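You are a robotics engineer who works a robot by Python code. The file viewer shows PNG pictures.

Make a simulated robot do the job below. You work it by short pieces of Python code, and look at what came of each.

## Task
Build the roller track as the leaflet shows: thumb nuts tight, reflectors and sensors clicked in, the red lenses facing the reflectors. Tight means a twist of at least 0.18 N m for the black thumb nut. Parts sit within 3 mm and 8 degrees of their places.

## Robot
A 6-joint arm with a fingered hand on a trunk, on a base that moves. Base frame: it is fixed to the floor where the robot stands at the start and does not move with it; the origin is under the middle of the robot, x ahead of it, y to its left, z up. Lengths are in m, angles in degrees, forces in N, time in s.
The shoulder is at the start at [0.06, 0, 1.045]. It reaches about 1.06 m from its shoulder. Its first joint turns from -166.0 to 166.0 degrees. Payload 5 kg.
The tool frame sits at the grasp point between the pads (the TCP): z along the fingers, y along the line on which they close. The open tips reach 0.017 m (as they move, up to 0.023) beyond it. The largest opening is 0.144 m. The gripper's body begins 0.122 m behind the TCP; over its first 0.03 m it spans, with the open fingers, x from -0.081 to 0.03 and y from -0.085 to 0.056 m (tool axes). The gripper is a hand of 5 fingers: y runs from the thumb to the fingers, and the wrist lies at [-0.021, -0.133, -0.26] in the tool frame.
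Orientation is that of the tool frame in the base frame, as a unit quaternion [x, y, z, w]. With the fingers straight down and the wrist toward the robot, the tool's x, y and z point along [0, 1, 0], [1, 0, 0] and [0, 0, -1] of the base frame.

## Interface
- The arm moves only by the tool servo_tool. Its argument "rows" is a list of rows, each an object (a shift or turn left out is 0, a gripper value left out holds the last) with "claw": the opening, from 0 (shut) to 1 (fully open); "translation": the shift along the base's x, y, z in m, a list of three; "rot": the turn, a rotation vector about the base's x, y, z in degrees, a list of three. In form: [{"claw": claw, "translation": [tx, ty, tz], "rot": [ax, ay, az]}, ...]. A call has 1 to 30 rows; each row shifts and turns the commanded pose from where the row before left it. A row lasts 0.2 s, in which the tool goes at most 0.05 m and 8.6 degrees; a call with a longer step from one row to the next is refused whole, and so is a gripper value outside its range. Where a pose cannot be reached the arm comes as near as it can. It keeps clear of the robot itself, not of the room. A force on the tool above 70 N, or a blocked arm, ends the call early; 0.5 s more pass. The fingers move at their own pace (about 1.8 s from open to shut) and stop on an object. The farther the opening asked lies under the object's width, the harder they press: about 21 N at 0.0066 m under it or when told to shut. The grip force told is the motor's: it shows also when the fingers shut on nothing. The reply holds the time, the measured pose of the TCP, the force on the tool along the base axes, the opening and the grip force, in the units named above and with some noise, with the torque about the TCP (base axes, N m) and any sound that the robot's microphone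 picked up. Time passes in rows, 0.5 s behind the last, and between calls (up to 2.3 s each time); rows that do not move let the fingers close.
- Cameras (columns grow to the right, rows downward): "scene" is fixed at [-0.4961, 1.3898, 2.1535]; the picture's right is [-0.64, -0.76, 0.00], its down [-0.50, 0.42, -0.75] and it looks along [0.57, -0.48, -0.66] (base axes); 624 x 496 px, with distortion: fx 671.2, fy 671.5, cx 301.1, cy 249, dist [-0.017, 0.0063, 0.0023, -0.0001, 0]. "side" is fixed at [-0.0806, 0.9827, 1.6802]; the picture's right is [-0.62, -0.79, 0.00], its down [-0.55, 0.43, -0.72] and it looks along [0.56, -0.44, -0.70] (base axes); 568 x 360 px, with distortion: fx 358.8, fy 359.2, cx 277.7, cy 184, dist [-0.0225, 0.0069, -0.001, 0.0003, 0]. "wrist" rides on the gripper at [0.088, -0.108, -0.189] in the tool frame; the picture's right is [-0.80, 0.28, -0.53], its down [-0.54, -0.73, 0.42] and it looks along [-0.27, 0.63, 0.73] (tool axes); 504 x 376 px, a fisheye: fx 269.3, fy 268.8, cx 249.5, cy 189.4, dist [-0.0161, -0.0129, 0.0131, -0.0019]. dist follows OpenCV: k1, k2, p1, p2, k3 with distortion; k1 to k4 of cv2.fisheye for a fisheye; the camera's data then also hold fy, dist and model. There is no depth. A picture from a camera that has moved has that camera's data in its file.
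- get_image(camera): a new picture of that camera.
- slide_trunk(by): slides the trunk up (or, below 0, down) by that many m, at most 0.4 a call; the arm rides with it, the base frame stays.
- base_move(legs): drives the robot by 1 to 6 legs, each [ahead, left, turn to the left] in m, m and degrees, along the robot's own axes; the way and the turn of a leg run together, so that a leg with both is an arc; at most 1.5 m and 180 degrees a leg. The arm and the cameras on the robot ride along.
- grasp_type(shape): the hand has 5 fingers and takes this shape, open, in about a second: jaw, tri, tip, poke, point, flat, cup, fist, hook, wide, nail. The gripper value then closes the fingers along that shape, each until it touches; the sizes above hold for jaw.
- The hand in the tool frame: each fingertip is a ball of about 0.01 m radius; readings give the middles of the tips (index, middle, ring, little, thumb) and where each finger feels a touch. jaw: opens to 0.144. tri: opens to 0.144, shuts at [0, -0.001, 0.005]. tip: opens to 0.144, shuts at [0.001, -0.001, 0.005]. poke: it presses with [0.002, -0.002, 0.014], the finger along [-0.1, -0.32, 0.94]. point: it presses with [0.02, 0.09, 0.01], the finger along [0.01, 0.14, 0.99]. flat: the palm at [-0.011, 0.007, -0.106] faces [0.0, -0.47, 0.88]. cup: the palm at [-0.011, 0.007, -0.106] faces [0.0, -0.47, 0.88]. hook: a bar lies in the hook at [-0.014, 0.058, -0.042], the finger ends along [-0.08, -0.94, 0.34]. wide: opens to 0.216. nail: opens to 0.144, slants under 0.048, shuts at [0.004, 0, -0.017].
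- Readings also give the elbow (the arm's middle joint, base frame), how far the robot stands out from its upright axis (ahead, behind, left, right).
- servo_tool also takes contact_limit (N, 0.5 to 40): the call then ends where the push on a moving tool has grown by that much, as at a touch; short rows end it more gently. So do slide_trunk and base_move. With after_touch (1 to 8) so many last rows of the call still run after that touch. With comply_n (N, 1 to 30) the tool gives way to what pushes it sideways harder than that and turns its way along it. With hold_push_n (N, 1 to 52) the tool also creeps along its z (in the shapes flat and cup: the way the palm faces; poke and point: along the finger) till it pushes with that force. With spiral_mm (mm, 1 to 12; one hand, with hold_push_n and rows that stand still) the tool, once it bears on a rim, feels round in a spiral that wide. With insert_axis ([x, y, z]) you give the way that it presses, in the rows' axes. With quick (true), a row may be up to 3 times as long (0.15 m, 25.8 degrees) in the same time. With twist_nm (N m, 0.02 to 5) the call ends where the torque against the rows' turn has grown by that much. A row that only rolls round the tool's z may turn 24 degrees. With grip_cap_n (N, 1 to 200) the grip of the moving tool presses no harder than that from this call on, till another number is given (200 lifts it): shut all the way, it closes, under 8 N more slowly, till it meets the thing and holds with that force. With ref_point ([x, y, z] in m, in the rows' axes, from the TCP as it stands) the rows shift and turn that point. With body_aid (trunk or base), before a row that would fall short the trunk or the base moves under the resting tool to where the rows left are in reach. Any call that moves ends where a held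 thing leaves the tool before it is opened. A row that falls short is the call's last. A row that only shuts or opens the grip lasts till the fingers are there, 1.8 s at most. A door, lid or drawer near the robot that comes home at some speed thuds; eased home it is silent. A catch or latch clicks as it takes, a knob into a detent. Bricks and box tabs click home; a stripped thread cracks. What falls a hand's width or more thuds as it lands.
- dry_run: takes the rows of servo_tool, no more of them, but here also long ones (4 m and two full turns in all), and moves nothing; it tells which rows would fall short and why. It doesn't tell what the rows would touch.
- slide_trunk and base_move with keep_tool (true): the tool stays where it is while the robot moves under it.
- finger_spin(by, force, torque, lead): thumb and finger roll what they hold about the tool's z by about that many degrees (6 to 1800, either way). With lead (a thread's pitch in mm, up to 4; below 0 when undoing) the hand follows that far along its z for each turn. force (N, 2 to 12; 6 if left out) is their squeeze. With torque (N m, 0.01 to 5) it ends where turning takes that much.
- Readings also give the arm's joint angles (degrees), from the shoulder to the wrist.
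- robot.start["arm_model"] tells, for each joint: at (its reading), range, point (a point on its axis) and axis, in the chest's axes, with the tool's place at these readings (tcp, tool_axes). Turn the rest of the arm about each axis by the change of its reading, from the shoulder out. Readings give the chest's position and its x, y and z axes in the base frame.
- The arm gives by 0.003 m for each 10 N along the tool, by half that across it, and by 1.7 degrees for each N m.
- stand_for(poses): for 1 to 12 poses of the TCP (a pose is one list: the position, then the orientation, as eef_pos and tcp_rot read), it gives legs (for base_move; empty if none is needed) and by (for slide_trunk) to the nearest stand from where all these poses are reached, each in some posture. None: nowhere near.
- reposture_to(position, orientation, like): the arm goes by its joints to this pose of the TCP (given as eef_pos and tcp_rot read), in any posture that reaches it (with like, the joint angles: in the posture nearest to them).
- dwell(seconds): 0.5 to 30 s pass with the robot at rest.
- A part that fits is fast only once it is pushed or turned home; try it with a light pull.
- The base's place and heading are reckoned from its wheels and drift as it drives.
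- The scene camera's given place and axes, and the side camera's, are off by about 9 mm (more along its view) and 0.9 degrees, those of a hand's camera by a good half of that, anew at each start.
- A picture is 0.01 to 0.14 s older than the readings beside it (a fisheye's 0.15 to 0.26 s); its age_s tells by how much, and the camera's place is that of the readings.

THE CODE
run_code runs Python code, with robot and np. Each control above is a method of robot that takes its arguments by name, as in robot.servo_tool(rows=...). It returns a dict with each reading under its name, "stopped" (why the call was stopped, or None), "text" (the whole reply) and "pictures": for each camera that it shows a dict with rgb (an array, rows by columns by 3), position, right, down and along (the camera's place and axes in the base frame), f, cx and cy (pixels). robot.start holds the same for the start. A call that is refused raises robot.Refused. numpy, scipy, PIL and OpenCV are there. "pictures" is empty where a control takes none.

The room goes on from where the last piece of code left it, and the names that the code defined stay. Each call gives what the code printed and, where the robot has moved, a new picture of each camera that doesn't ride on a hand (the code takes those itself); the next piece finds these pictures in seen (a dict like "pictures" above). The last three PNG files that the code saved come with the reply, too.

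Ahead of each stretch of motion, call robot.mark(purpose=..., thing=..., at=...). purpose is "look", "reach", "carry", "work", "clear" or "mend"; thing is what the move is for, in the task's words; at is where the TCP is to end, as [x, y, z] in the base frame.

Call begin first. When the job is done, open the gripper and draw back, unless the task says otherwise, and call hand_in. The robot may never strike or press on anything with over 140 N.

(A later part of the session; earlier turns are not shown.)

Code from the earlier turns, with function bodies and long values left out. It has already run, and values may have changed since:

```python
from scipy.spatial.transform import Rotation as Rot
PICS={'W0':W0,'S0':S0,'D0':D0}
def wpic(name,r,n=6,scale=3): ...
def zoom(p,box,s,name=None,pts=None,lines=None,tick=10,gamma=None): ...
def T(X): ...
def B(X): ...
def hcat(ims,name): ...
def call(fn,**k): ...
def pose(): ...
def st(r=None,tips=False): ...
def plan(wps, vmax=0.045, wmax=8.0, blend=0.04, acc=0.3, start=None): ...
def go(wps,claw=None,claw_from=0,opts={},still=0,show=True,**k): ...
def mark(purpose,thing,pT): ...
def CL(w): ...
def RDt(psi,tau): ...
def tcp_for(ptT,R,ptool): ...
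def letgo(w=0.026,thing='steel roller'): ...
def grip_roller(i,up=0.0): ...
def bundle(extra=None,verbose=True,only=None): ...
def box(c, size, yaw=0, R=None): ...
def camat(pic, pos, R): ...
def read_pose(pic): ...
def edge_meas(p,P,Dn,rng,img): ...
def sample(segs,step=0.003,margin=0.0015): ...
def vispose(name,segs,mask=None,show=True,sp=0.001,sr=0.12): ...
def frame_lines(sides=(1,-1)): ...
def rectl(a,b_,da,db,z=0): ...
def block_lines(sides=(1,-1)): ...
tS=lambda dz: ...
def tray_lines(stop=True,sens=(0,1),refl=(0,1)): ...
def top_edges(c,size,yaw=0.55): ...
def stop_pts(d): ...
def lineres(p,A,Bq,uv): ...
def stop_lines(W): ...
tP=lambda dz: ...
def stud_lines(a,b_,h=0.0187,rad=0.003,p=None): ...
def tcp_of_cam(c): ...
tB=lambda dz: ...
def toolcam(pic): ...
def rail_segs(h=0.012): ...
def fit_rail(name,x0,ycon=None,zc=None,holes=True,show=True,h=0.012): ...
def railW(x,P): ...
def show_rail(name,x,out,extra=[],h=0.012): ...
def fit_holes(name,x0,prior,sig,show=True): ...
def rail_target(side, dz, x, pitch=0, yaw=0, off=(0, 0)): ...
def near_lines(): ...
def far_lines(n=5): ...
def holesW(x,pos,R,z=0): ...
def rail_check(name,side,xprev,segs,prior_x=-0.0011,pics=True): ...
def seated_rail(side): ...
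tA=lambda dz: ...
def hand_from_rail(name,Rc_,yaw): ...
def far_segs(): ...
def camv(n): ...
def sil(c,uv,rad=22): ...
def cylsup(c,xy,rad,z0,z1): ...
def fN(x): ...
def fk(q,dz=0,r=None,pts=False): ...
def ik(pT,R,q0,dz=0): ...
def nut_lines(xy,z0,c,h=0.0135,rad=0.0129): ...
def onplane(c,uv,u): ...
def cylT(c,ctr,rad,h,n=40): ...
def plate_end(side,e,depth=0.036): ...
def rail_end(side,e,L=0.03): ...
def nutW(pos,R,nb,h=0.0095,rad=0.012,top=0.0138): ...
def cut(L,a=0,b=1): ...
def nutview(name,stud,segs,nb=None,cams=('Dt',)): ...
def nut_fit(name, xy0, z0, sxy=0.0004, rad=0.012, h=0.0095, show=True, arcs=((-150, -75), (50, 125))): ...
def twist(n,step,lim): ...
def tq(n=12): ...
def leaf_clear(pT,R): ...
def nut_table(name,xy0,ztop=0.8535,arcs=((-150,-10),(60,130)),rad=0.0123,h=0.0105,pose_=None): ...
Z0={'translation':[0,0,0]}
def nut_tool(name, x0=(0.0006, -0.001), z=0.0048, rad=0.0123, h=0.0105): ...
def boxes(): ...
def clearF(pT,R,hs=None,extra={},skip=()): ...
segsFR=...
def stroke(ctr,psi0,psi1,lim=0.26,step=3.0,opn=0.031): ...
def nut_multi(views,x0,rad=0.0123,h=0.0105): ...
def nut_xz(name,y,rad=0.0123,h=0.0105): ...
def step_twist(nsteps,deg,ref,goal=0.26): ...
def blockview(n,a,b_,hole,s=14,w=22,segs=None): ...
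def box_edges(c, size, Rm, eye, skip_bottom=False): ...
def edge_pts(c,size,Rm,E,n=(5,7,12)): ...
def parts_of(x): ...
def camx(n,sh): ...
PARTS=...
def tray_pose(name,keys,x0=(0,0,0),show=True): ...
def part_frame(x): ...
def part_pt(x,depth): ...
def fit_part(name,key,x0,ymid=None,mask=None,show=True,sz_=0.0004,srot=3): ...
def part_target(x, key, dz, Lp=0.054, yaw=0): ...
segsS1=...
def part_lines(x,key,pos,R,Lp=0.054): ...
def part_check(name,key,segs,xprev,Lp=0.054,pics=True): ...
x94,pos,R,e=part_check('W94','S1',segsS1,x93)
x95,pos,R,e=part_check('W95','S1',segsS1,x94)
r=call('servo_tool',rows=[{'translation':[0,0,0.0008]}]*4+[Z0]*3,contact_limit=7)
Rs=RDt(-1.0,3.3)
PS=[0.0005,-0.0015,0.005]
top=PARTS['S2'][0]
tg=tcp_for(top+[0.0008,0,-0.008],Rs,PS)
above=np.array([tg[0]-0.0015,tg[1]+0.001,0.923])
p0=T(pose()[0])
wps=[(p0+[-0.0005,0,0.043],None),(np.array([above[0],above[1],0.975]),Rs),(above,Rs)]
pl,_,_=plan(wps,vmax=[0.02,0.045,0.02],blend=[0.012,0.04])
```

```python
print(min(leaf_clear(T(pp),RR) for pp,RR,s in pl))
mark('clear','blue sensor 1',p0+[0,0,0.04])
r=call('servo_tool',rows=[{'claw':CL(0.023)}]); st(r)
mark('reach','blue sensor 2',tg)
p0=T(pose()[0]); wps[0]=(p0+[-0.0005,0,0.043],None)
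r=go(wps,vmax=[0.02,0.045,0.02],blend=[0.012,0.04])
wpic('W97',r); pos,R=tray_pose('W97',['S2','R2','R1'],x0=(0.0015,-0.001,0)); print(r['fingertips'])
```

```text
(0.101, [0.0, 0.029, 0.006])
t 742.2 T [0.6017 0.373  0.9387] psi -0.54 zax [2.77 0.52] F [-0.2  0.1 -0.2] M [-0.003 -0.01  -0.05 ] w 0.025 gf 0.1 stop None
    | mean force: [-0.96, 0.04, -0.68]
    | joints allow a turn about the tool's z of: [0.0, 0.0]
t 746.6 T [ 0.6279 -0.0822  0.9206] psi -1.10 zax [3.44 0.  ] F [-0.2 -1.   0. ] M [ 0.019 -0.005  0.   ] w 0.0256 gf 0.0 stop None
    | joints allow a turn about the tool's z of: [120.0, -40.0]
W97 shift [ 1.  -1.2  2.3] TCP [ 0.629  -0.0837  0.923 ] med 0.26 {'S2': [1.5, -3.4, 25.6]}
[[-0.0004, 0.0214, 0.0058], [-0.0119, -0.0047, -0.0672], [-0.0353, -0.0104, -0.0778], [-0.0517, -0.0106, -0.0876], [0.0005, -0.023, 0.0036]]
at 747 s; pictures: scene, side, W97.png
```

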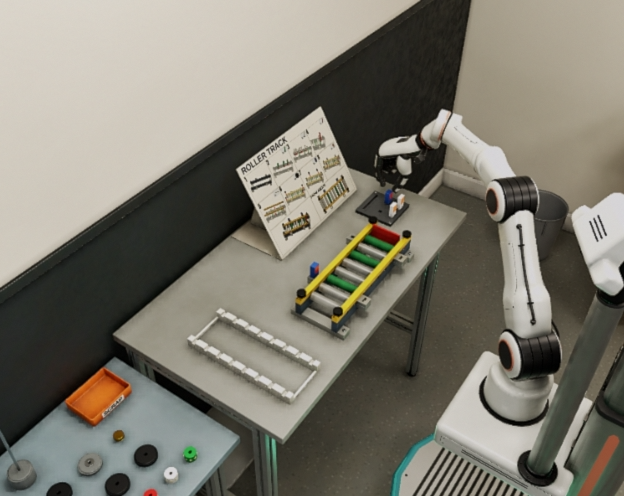

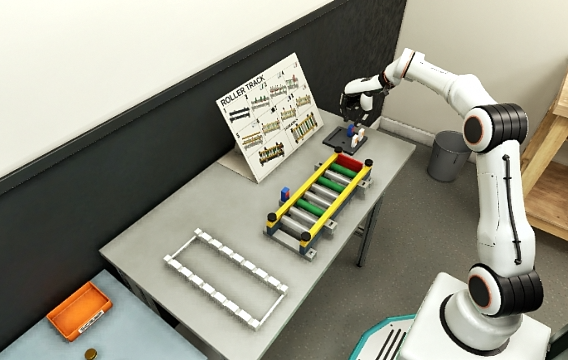

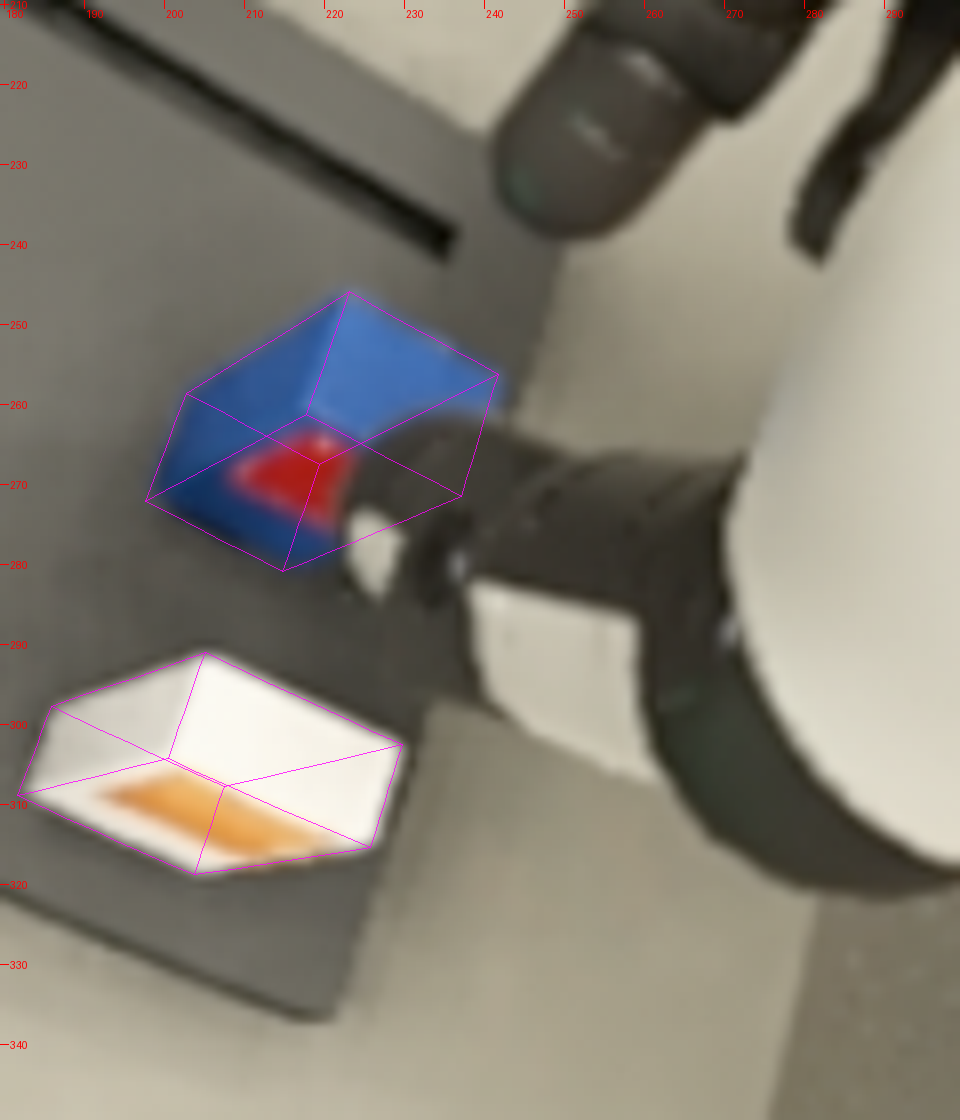

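```python
r=go([(tg+[0,0,0.014],Rs),(tg,Rs)],start=(pos,R),vmax=0.005,blend=0.003,acc=0.4,opts=dict(contact_limit=2.5))
wpic('W98',r); pos,R=tray_pose('W98',['S2','R2','R1'],x0=(0.0015,-0.001,0))
if not r['stopped']:
    r=call('servo_tool',rows=[{'claw':0},Z0],grip_cap_n=21); st(r,tips=True)
    wpic('W99',r); pos,R=tray_pose('W99',['S2','R2','R1'],x0=(0.0015,-0.001,0))
```

```text
t 748.5 T [ 0.6287 -0.0798  0.8938] psi -1.04 zax [3.37 0.1 ] F [-0.1 -0.6  0.3] M [-0.026  0.017  0.   ] w 0.0256 gf 0.1 stop None
    | joints allow a turn about the tool's z of: [130.0, -40.0]
W98 shift [ 0.5 -1.4  0.4] TCP [ 0.6295 -0.081   0.8939] med 0.35 {'S2': [-1.2, -2.3, -3.5]}
t 750.8 T [ 0.6287 -0.0797  0.8931] psi -1.11 zax [3.37 0.1 ] F [ 0.1 -0.1  0. ] M [0. 0. 0.] w 0.0132 gf 20.5 stop None
    | mean force: [-0.35, 0.08, -0.05]
    | touch: [[0.0008, 0.0063, 0.0037], -, -, -, [0.0008, -0.0104, 0.0039]]
    | joints allow a turn about the tool's z of: [130.0, -40.0]
    tips [[0.0013, 0.0126, 0.0049], [-0.0118, -0.0037, -0.0831], [-0.0367, -0.0066, -0.0938], [-0.0519, -0.0087, -0.1009], [0.0004, -0.0186, 0.0024]] q [43.4, 34.6, 0.0, 71.7, 21.5, 55.8, -76.1]
W99 shift [ 1.2 -1.4  0.3] TCP [ 0.6295 -0.081   0.8931] med 0.48 {'S2': [-1.3, -2.1, -4.3]}
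at 751 s; pictures: scene, side, W98.png, W99.png
```

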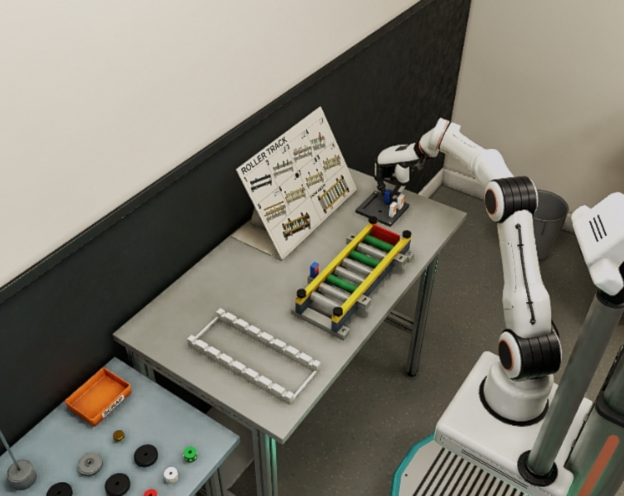

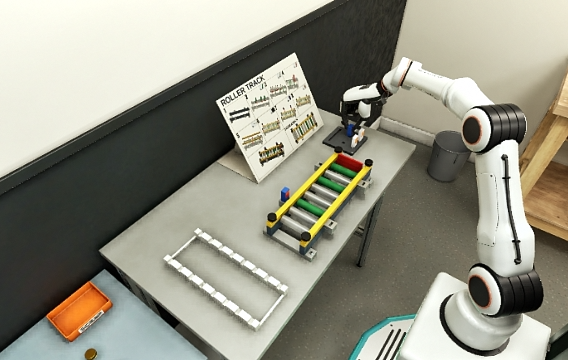

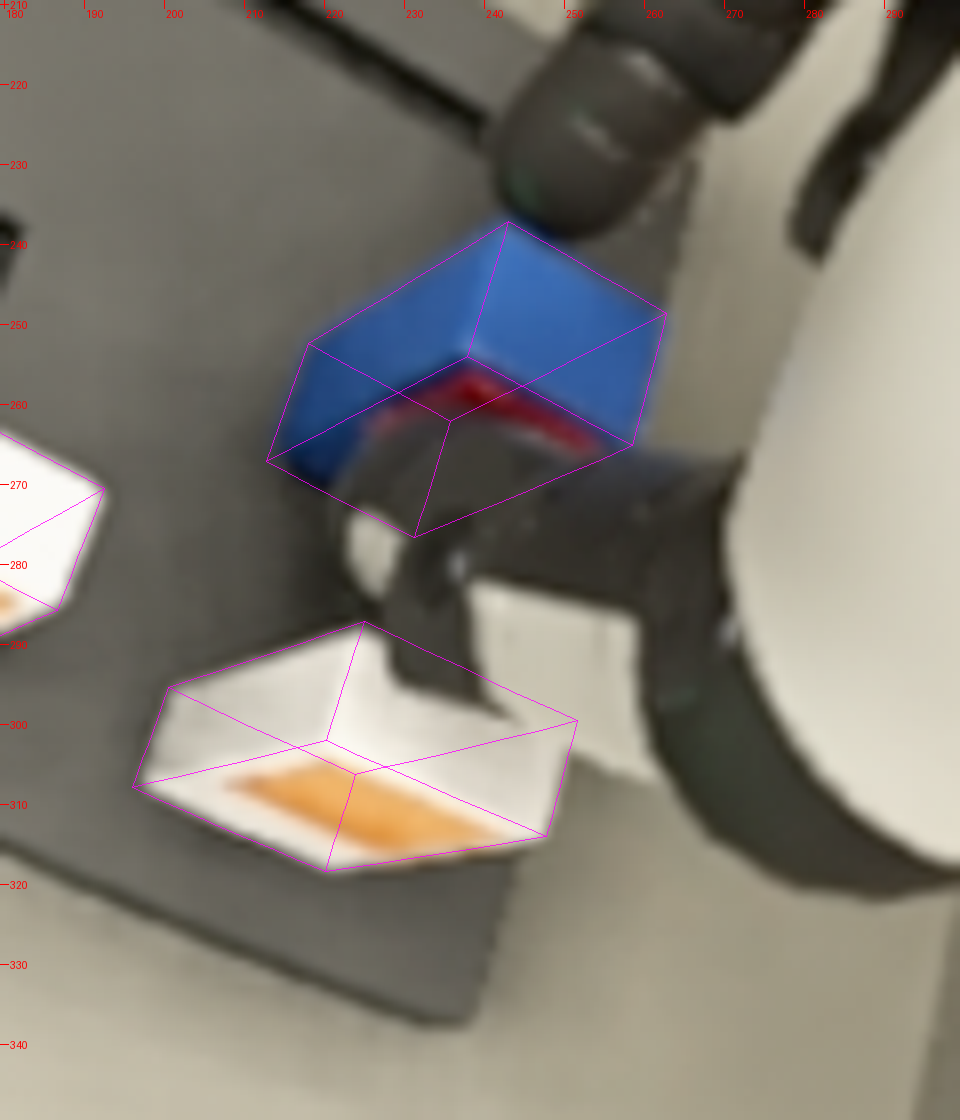

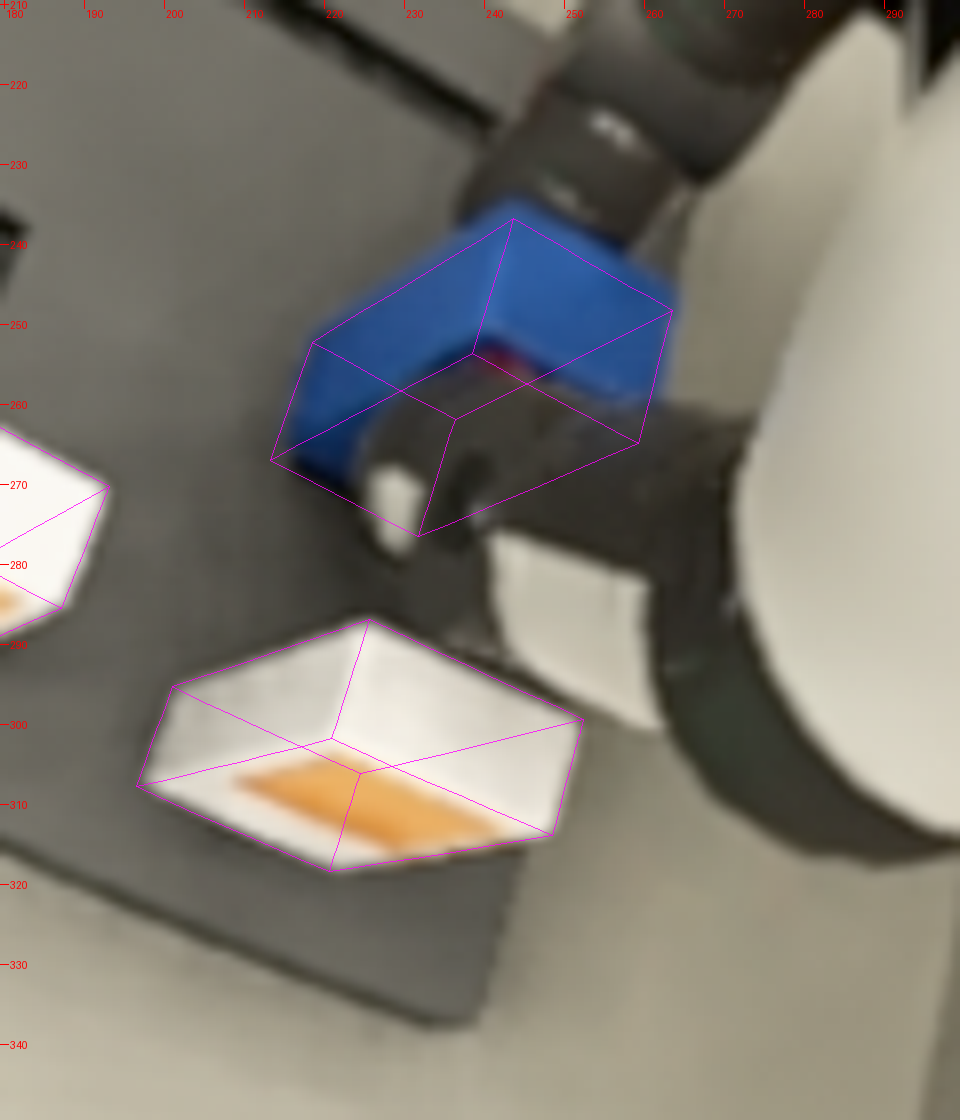

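```python
tch=r['touch']; ym=(tch[0][1]+tch[4][1])/2
x99,_=fit_part('W99','S2',[-0.001,-0.001,-0.0039,3.1,0,0],ymid=ym,show=False)
xs=x99.copy(); xs[3:]=[2.5,-0.5,0.0]
tT,Rt=part_target(xs,'S2',0.011,yaw=0.5); print(tT,Rt.as_matrix()[:,2])
mark('carry','blue sensor 2',tT)
p0=T(pose()[0])
wps=[(p0+[0,0,0.022],None),(np.array([p0[0],p0[1],0.995]),None),(np.array([tT[0],tT[1],0.995]),Rt),(tT,Rt)]
pl,_,_=plan(wps,vmax=[0.007,0.03,0.04,0.012],blend=[0.002,0.05,0.02])
for pp,RR,s in pl: print(np.round(T(pp),3),end=' ')
r=go(wps,vmax=[0.007,0.03,0.04,0.012],blend=[0.002,0.05,0.02])
x100,pos,R,e=part_check('W100','S2',segsFR,xs)
```

```text
W99 top mm [ 0.3 -1.5 -6.9] rot [ 2.5 -1.5 -3. ] peg(52) mm [-1.1 -3.7 45. ] n 43 med 0.18
[0.6046 0.174  0.9574] [ 0.0395  0.0205 -0.999 ]
[ 0.629 -0.08   0.895] [ 0.629 -0.08   0.899] [ 0.629 -0.08   0.906] [ 0.629 -0.08   0.913] [ 0.629 -0.08   0.934] [ 0.629 -0.079  0.964] [ 0.627 -0.063  0.99 ] [ 0.623 -0.025  0.995] [0.62  0.015 0.995] [0.616 0.054 0.995] [0.612 0.094 0.995] [0.608 0.133 0.995] [0.605 0.17  0.99 ] [0.605 0.174 0.979] [0.605 0.174 0.968] [0.605 0.174 0.961] [0.605 0.174 0.957] t 755.0 T [0.6032 0.1744 0.9583] psi 1.50 zax [2.21 0.72] F [ 0.4 -0.6 -0.3] M [0.003 0.01  0.03 ] w 0.0132 gf 20.9 stop None
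    | touch: [[0.0002, 0.0057, 0.0045], -, -, -, [0.0012, -0.0103, 0.0038]]
    | joints allow a turn about the tool's z of: [150.0, -90.0]
W100 n 64 med 0.08 shift mm [0.48 0.14 0.06] deg [-0.01  0.    0.02] TCP [0.6039 0.1742 0.9584]
W100 top mm [ 0.1 -0.9 -7. ] rot [ 3.6 -0.8  0. ] peg(52) mm [-0.6 -4.2 44.9] n 47 med 0.16
peg tip - hole mm [-1.3 -0.2 12.1] lean deg (v,u) [1.3 0.3] yaw 0.9 top z 0.9654
at 755 s; pictures: scene, side, W100.png
```

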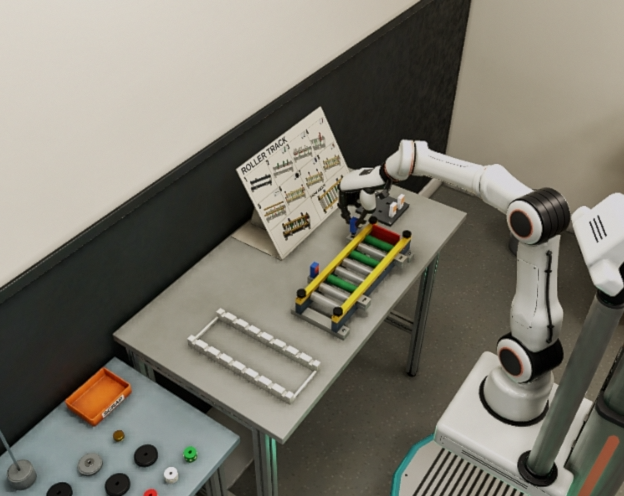

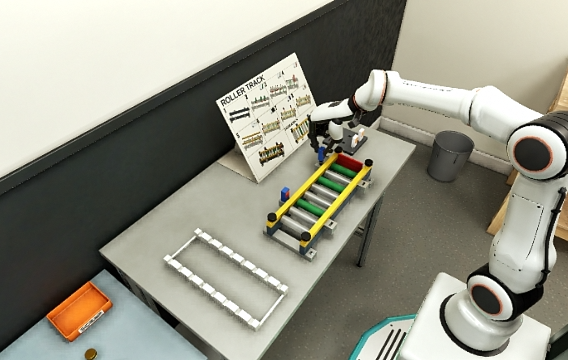

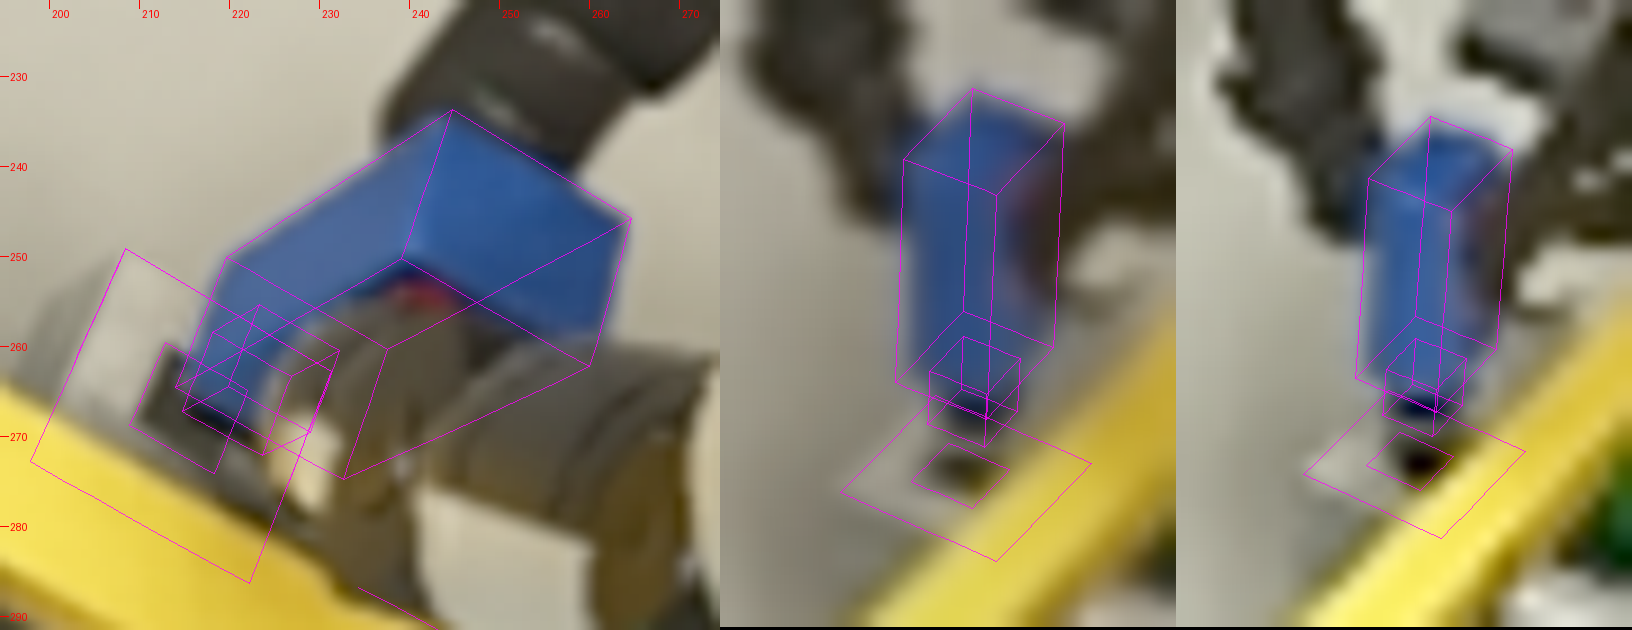

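```python
pT=T(pos); R2=Rot.from_rotvec(B(np.array([0,-np.radians(0.8),0])))*Rot.from_euler('z',-0.5,degrees=True)*R
mark('work','blue sensor 2',[pT[0]+0.0005,pT[1],0.9335])
r=go([(pT+[0.0005,0,-0.006],R2),(pT+[0.0005,0,-0.021],R2)],start=(pos,R),vmax=[0.0025,0.0015],wmax=1.0,blend=0.001,acc=0.5,opts=dict(contact_limit=3))
x101,pos,R,e=part_check('W101','S2',segsFR,x100)
```

```text
t 758.1 T [0.6047 0.1736 0.9366] psi 1.09 zax [3.22 0.34] F [ 0.6 -0.5  0.1] M [-0.017  0.015 -0.02 ] w 0.0132 gf 20.4 stop None
    | touch: [[0.0007, 0.0066, 0.0044], -, -, -, [0.0007, -0.0101, 0.0038]]
    | joints allow a turn about the tool's z of: [10.0, -90.0]
W101 n 59 med 0.11 shift mm [1.94 0.62 0.1 ] deg [-0.01  0.    0.02] TCP [0.6058 0.1741 0.9372]
W101 top mm [ 0.7 -0.8 -6.9] rot [ 6.6 -1.2  0.1] peg(52) mm [-0.4 -6.8 44.7] n 52 med 0.38
peg tip - hole mm [-1.3 -0.5 -9.1] lean deg (v,u) [3.4 1.1] yaw 0.2 top z 0.944
at 758 s; pictures: scene, side, W101.png
```

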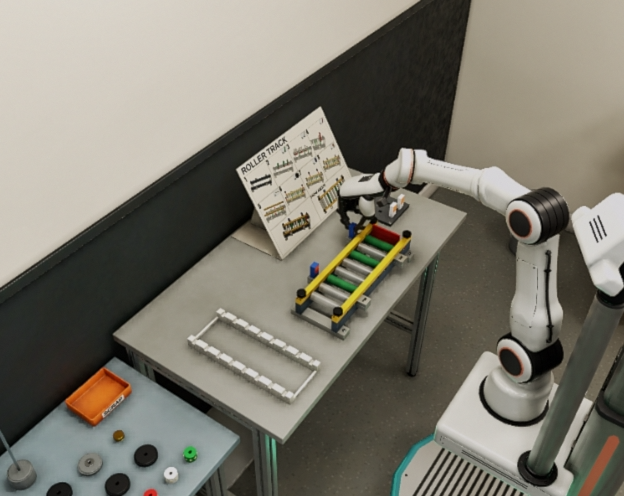

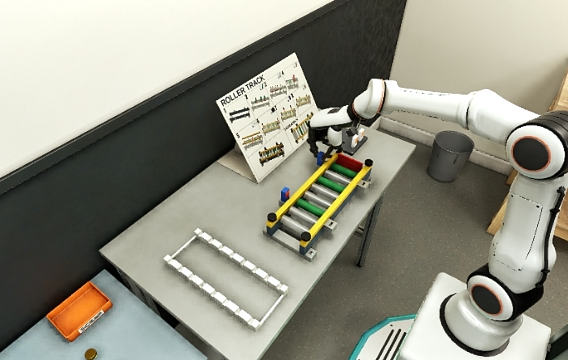

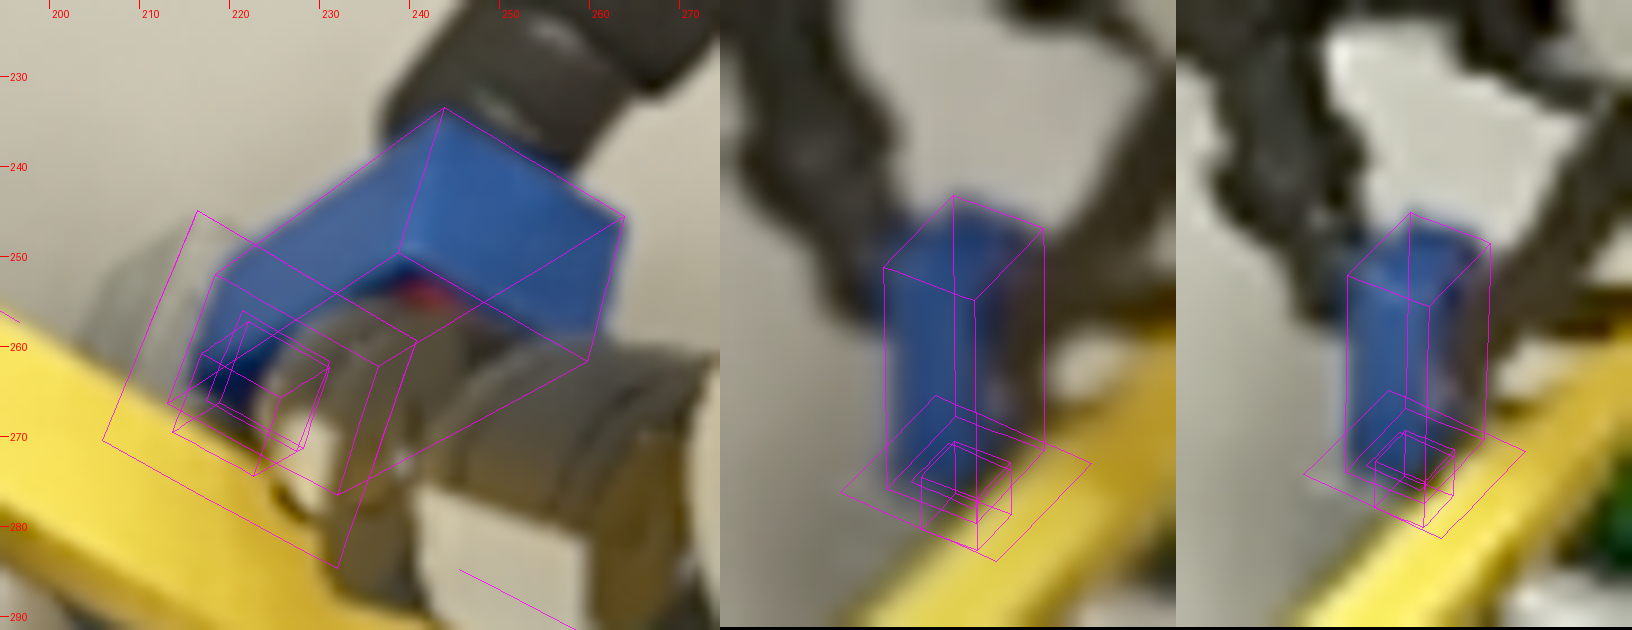

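```python
r=call('servo_tool',rows=[{'translation':[0,0,-0.001]}]*13+[Z0]*1,contact_limit=15); st(r)
x102,pos,R,e=part_check('W102','S2',segsFR,x100)
```

```text
t 761.1 T [0.6045 0.1739 0.9346] psi 1.09 zax [3.29 0.25] F [-4.1  0.5  3.5] M [-0.008 -0.029  0.01 ] w 0.0135 gf 21.5 stop stopped in row 12: the force on the tool changed by as much as was asked; the commanded pose now lies on the row's line, as far along as the tool got
    | touch: [[0.0013, 0.0054, 0.0038], -, -, -, [0.0009, -0.0099, 0.0037]]
    | joints allow a turn about the tool's z of: [10.0, -90.0]
    | heard: snap
    | stopped in row 12: the force on the tool changed by as much as was asked; the commanded pose now lies on the row's line, as far along as the tool got
W102 n 61 med 0.06 shift mm [0.76 0.67 0.08] deg [-0.01  0.    0.01] TCP [0.6051 0.1741 0.935 ]
W102 top mm [ 0.6 -1.7 -7. ] rot [ 2.7 -1.3  0.2] peg(52) mm [-0.6 -4.2 44.9] n 50 med 0.12
peg tip - hole mm [  0.8  -0.7 -11.4] lean deg (v,u) [-0.6  1.2] yaw 0.2 top z 0.9419
at 761 s; pictures: scene, side, W102.png
```

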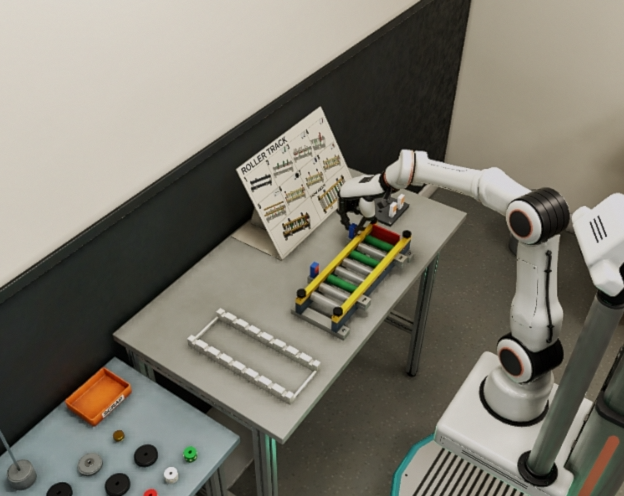

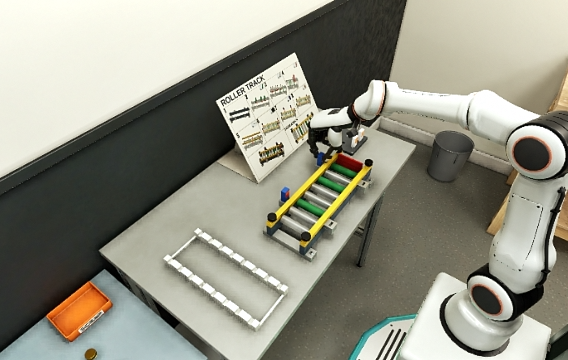

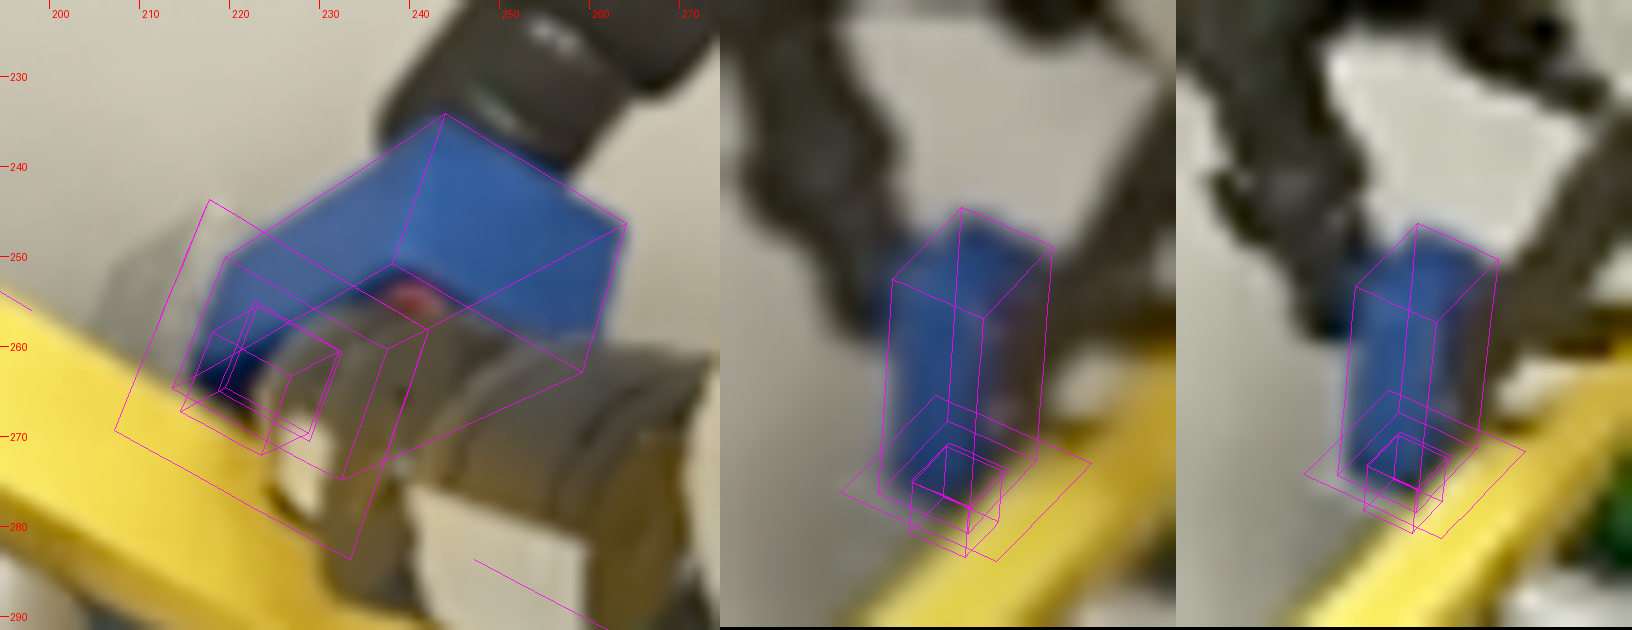

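```python
r=call('servo_tool',rows=[{'translation':[0,0,0.0008]}]*4+[Z0]*3,contact_limit=7); st(r)
Fz=T(r['contact_force'])[2]
if Fz<-1.2:
    p0=T(pose()[0])
    mark('clear','blue sensor 2',p0+[0,0,0.04])
    r=call('servo_tool',rows=[{'claw':CL(0.023)}]); st(r)
    top=PARTS['R1'][0]; tg=tcp_for(top+[0.0008,0,-0.008],Rs,PS); print(tg)
    above=np.array([tg[0]-0.0015,tg[1]+0.001,0.925])
    mark('reach','white reflector 1',tg)
    p0=T(pose()[0])
    wps=[(p0+[-0.0005,0,0.043],None),(np.array([above[0],above[1],0.975]),Rs),(above,Rs)]
    r=go(wps,vmax=[0.02,0.04,0.018],blend=[0.012,0.035])
    wpic('W103',r); pos,R=tray_pose('W103',['R1','R2'],x0=(0.0015,-0.001,0)); print(r['fingertips'])
```

```text
t 762.6 T [0.6048 0.1736 0.9358] psi 0.83 zax [3.1  0.68] F [-2.8 -1.4 -4.4] M [-0.025 -0.055  0.   ] w 0.0129 gf 20.8 stop None
    | mean force: [-2.04, -1.58, -4.32]
    | touch: [[0.0031, 0.006, 0.0052], -, -, -, [0.002, -0.0102, 0.0035]]
    | joints allow a turn about the tool's z of: [10.0, -90.0]
t 764.6 T [0.6043 0.1737 0.9359] psi 0.83 zax [3.1  0.68] F [ 0.4 -0.   0.7] M [ 0.019 -0.005  0.03 ] w 0.0244 gf 0.0 stop None
    | mean force: [-0.48, -0.43, -0.41]
    | joints allow a turn about the tool's z of: [10.0, -90.0]
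[ 0.585  -0.0325  0.8946]
t 767.5 T [ 0.5839 -0.0317  0.9255] psi -0.94 zax [ 3.32 -0.22] F [-0.3 -0.4  0.7] M [-0.041  0.001 -0.02 ] w 0.0249 gf 0.1 stop None
    | joints allow a turn about the tool's z of: [30.0, -70.0]
W103 shift [-1.8  1.4  5.3] TCP [ 0.5815 -0.0301  0.9301] med 0.15 {'R1': [-1.8, -0.4, 32.7]}
[[0.0013, 0.022, 0.0062], [-0.0124, -0.0051, -0.0671], [-0.0346, -0.0106, -0.0785], [-0.0518, -0.0121, -0.0874], [0.0006, -0.0232, 0.0041]]
at 768 s; pictures: scene, side, W103.png
```

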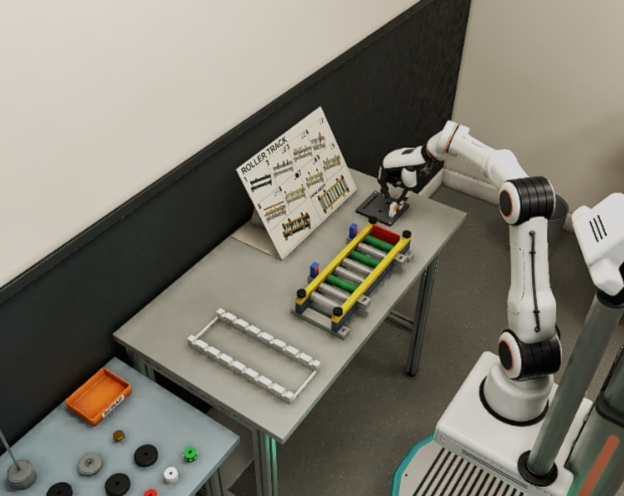

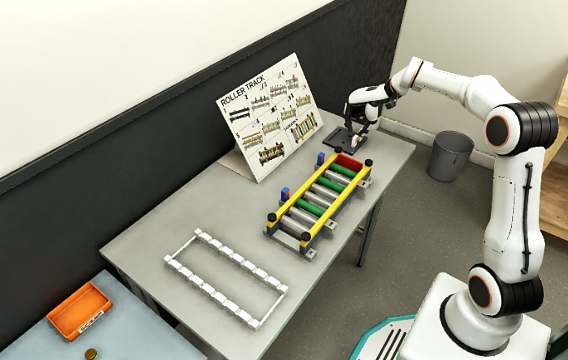

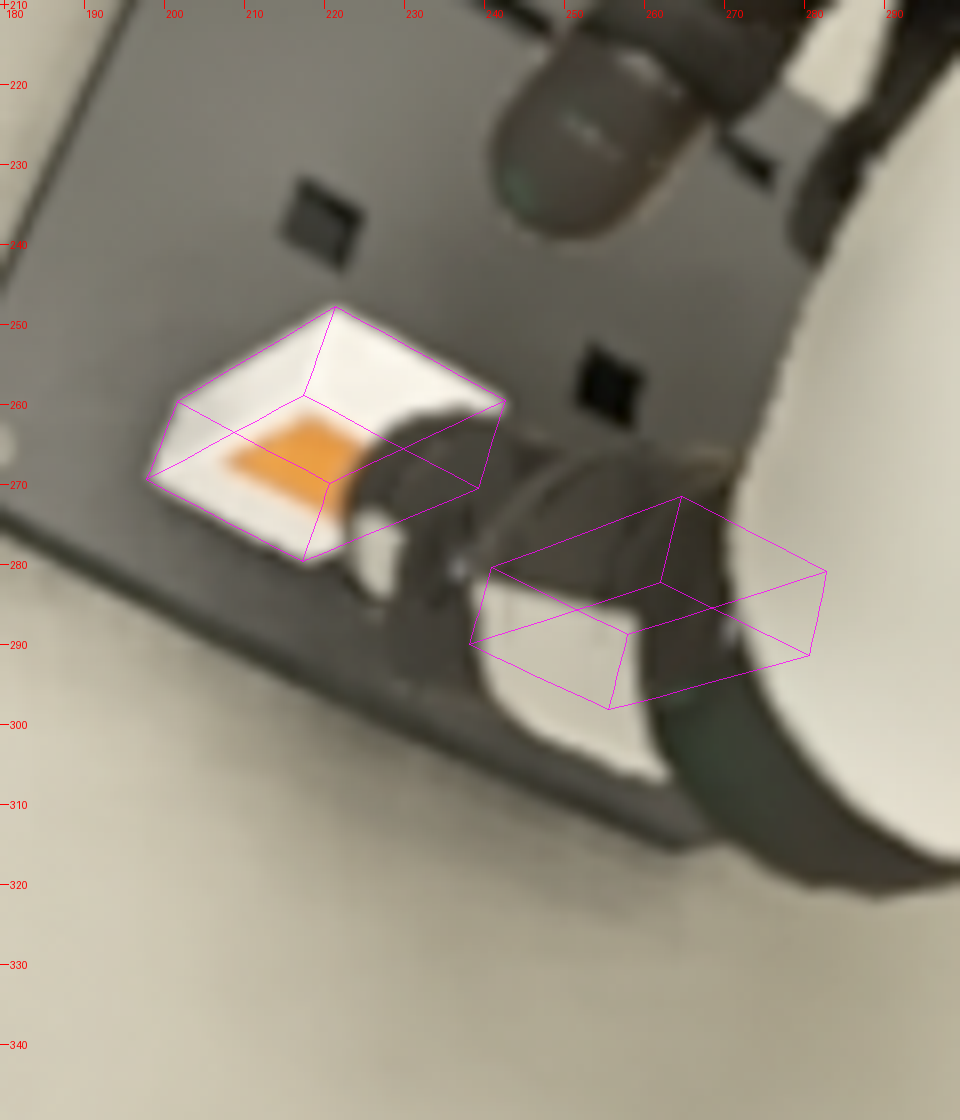

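```python
def tray_xy(name,key,dz=0.0003):
    # move the fitted pose along the line of sight to the height that the readings give
    pos,R=PICS[name]['vis']; p0,_=read_pose(PICS[name]); c=camv(name)
    d=B(PARTS[key][0]-[0,0,0.01])-np.array(c['position']); k=(p0[2]+dz-pos[2])/d[2]; pos=pos+k*d
    print('shift',np.round(T(pos-p0)*1000,1),'TCP',np.round(T(pos),4)); return pos,R
pos,R=tray_xy('W103','R1')
r=go([(tg+[0,0,0.014],Rs),(tg,Rs)],start=(pos,R),vmax=0.005,blend=0.003,acc=0.4,opts=dict(contact_limit=2.5))
wpic('W104',r); pos,R=tray_pose('W104',['R1'],x0=(0.0012,-0.001,0)); pos,R=tray_xy('W104','R1')
print(np.round(R.inv().apply(B(PARTS['R1'][0])-pos)*1000,1))
if not r['stopped']:
    r=call('servo_tool',rows=[{'claw':0},Z0],grip_cap_n=21); st(r,tips=True)
    wpic('W105',r); tch=r['touch']; ym=(tch[0][1]+tch[4][1])/2
    x105,im=fit_part('W105','R1',[0,-0.001,-0.0035,3.1,0,0],ymid=ym,sz_=0.0002); hcat([im],'W105.png')
```

```text
shift [ 0.7 -0.6  0.3] TCP [ 0.5841 -0.0321  0.9251]
t 769.5 T [ 0.5853 -0.0327  0.8945] psi -0.94 zax [ 3.32 -0.22] F [-0.9  0.4  0.1] M [-0.004  0.022 -0.02 ] w 0.0249 gf 0.1 stop None
    | joints allow a turn about the tool's z of: [20.0, -70.0]
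W104 shift [0.4 1.3 3.8] TCP [ 0.5853 -0.0315  0.898 ] med 0.25 {'R1': [-0.5, -2.3, 0.4]}
shift [ 2.4 -0.3  0.3] TCP [ 0.5874 -0.0331  0.8945]
[ 1.  -4.2 -3.2]
t 771.2 T [ 0.5851 -0.0327  0.8946] psi -0.94 zax [ 3.32 -0.22] F [-0.6 -0.4  0.2] M [-0.017  0.015  0.   ] w 0.0094 gf 21.2 stop None
    | mean force: [-0.41, -0.03, 0.36]
    | touch: [[0.0006, 0.0044, 0.0035], -, -, -, [-0.0002, -0.0076, 0.0036]]
    | joints allow a turn about the tool's z of: [20.0, -70.0]
    tips [[0.0025, 0.0115, 0.0054], [-0.0121, -0.006, -0.0787], [-0.0356, -0.0093, -0.0887], [-0.0511, -0.0083, -0.0968], [-0.0006, -0.0157, 0.0036]] q [42.8, 23.8, 0.0, 87.9, 26.0, 50.2, -78.7]
W105 top mm [ 1.   0.5 -3.5] rot [ 6.5 -0.8 -7.6] peg(52) mm [-0.1 -5.3 48.1] n 72 med 0.25
at 771 s; pictures: scene, side, W104.png, W105.png
```

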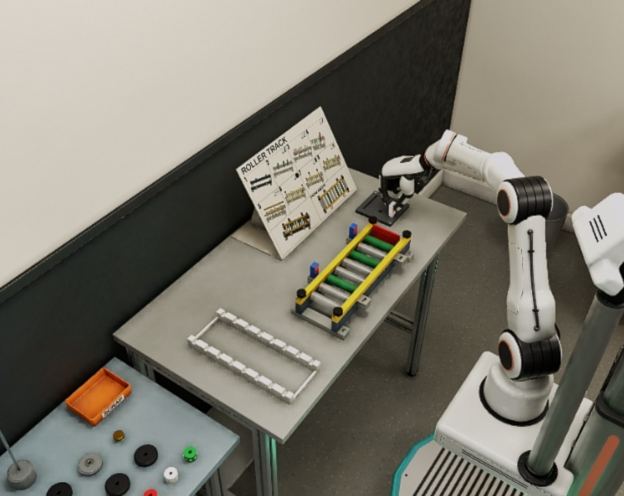

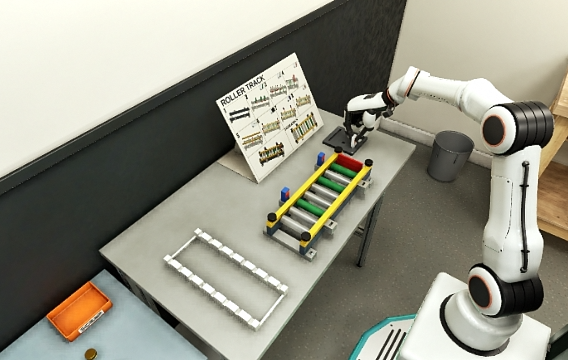

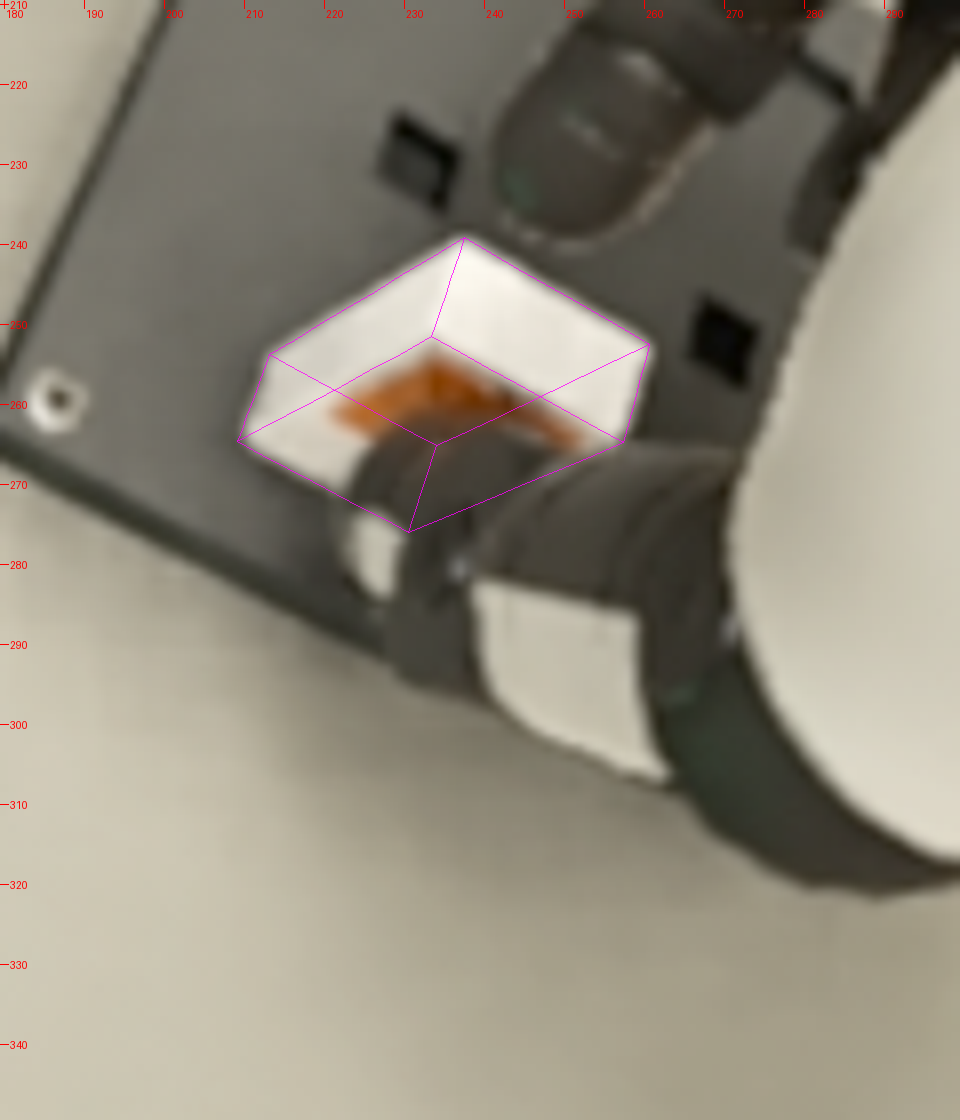

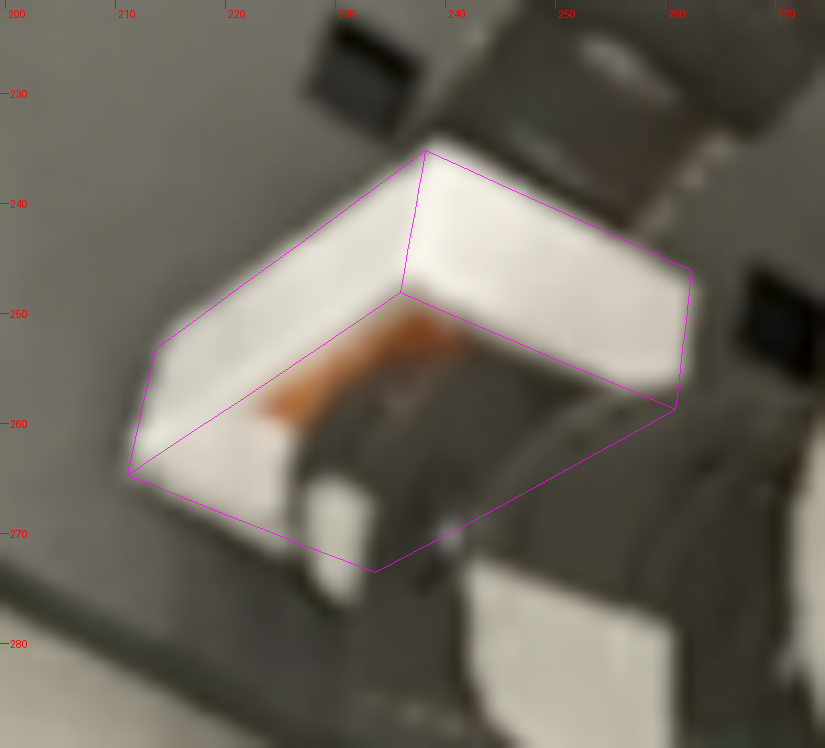

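```python
xs=np.array([0.0005,0,-0.0035,4.5,-0.5,-2]); tT,Rt=part_target(xs,'R1',0.012)
mark('carry','white reflector 1',tT)
p0=T(pose()[0])
r=go([(p0+[0.0005,0,0.024],None)],vmax=0.007,acc=0.4,opts=dict(contact_limit=6))
wpic('W106',r); tch=r['touch']; ym=(tch[0][1]+tch[4][1])/2
x106,im=fit_part('W106','R1',[0,-0.001,-0.0035,4,0,-2],ymid=ym,sz_=0.0002)
raw=zoom(PICS['W106'],(200,222,275,290),11,gamma=1.3)
hcat([im,raw],'W106.png')
```

```text
t 772.8 T [ 0.5847 -0.033   0.9192] psi -0.93 zax [ 3.39 -0.31] F [-0.1  0.1  0.9] M [0.022 0.004 0.   ] w 0.0094 gf 21.3 stop None
    | touch: [[0.0004, 0.0054, 0.0036], -, -, -, [0.0007, -0.0071, 0.0036]]
    | joints allow a turn about the tool's z of: [30.0, -70.0]
W106 top mm [ 1.1  0.4 -3.5] rot [ 8.2 -0.2 -8.3] peg(52) mm [ 0.5 -7.  47.9] n 68 med 0.38
at 773 s; pictures: scene, side, W106.png
```

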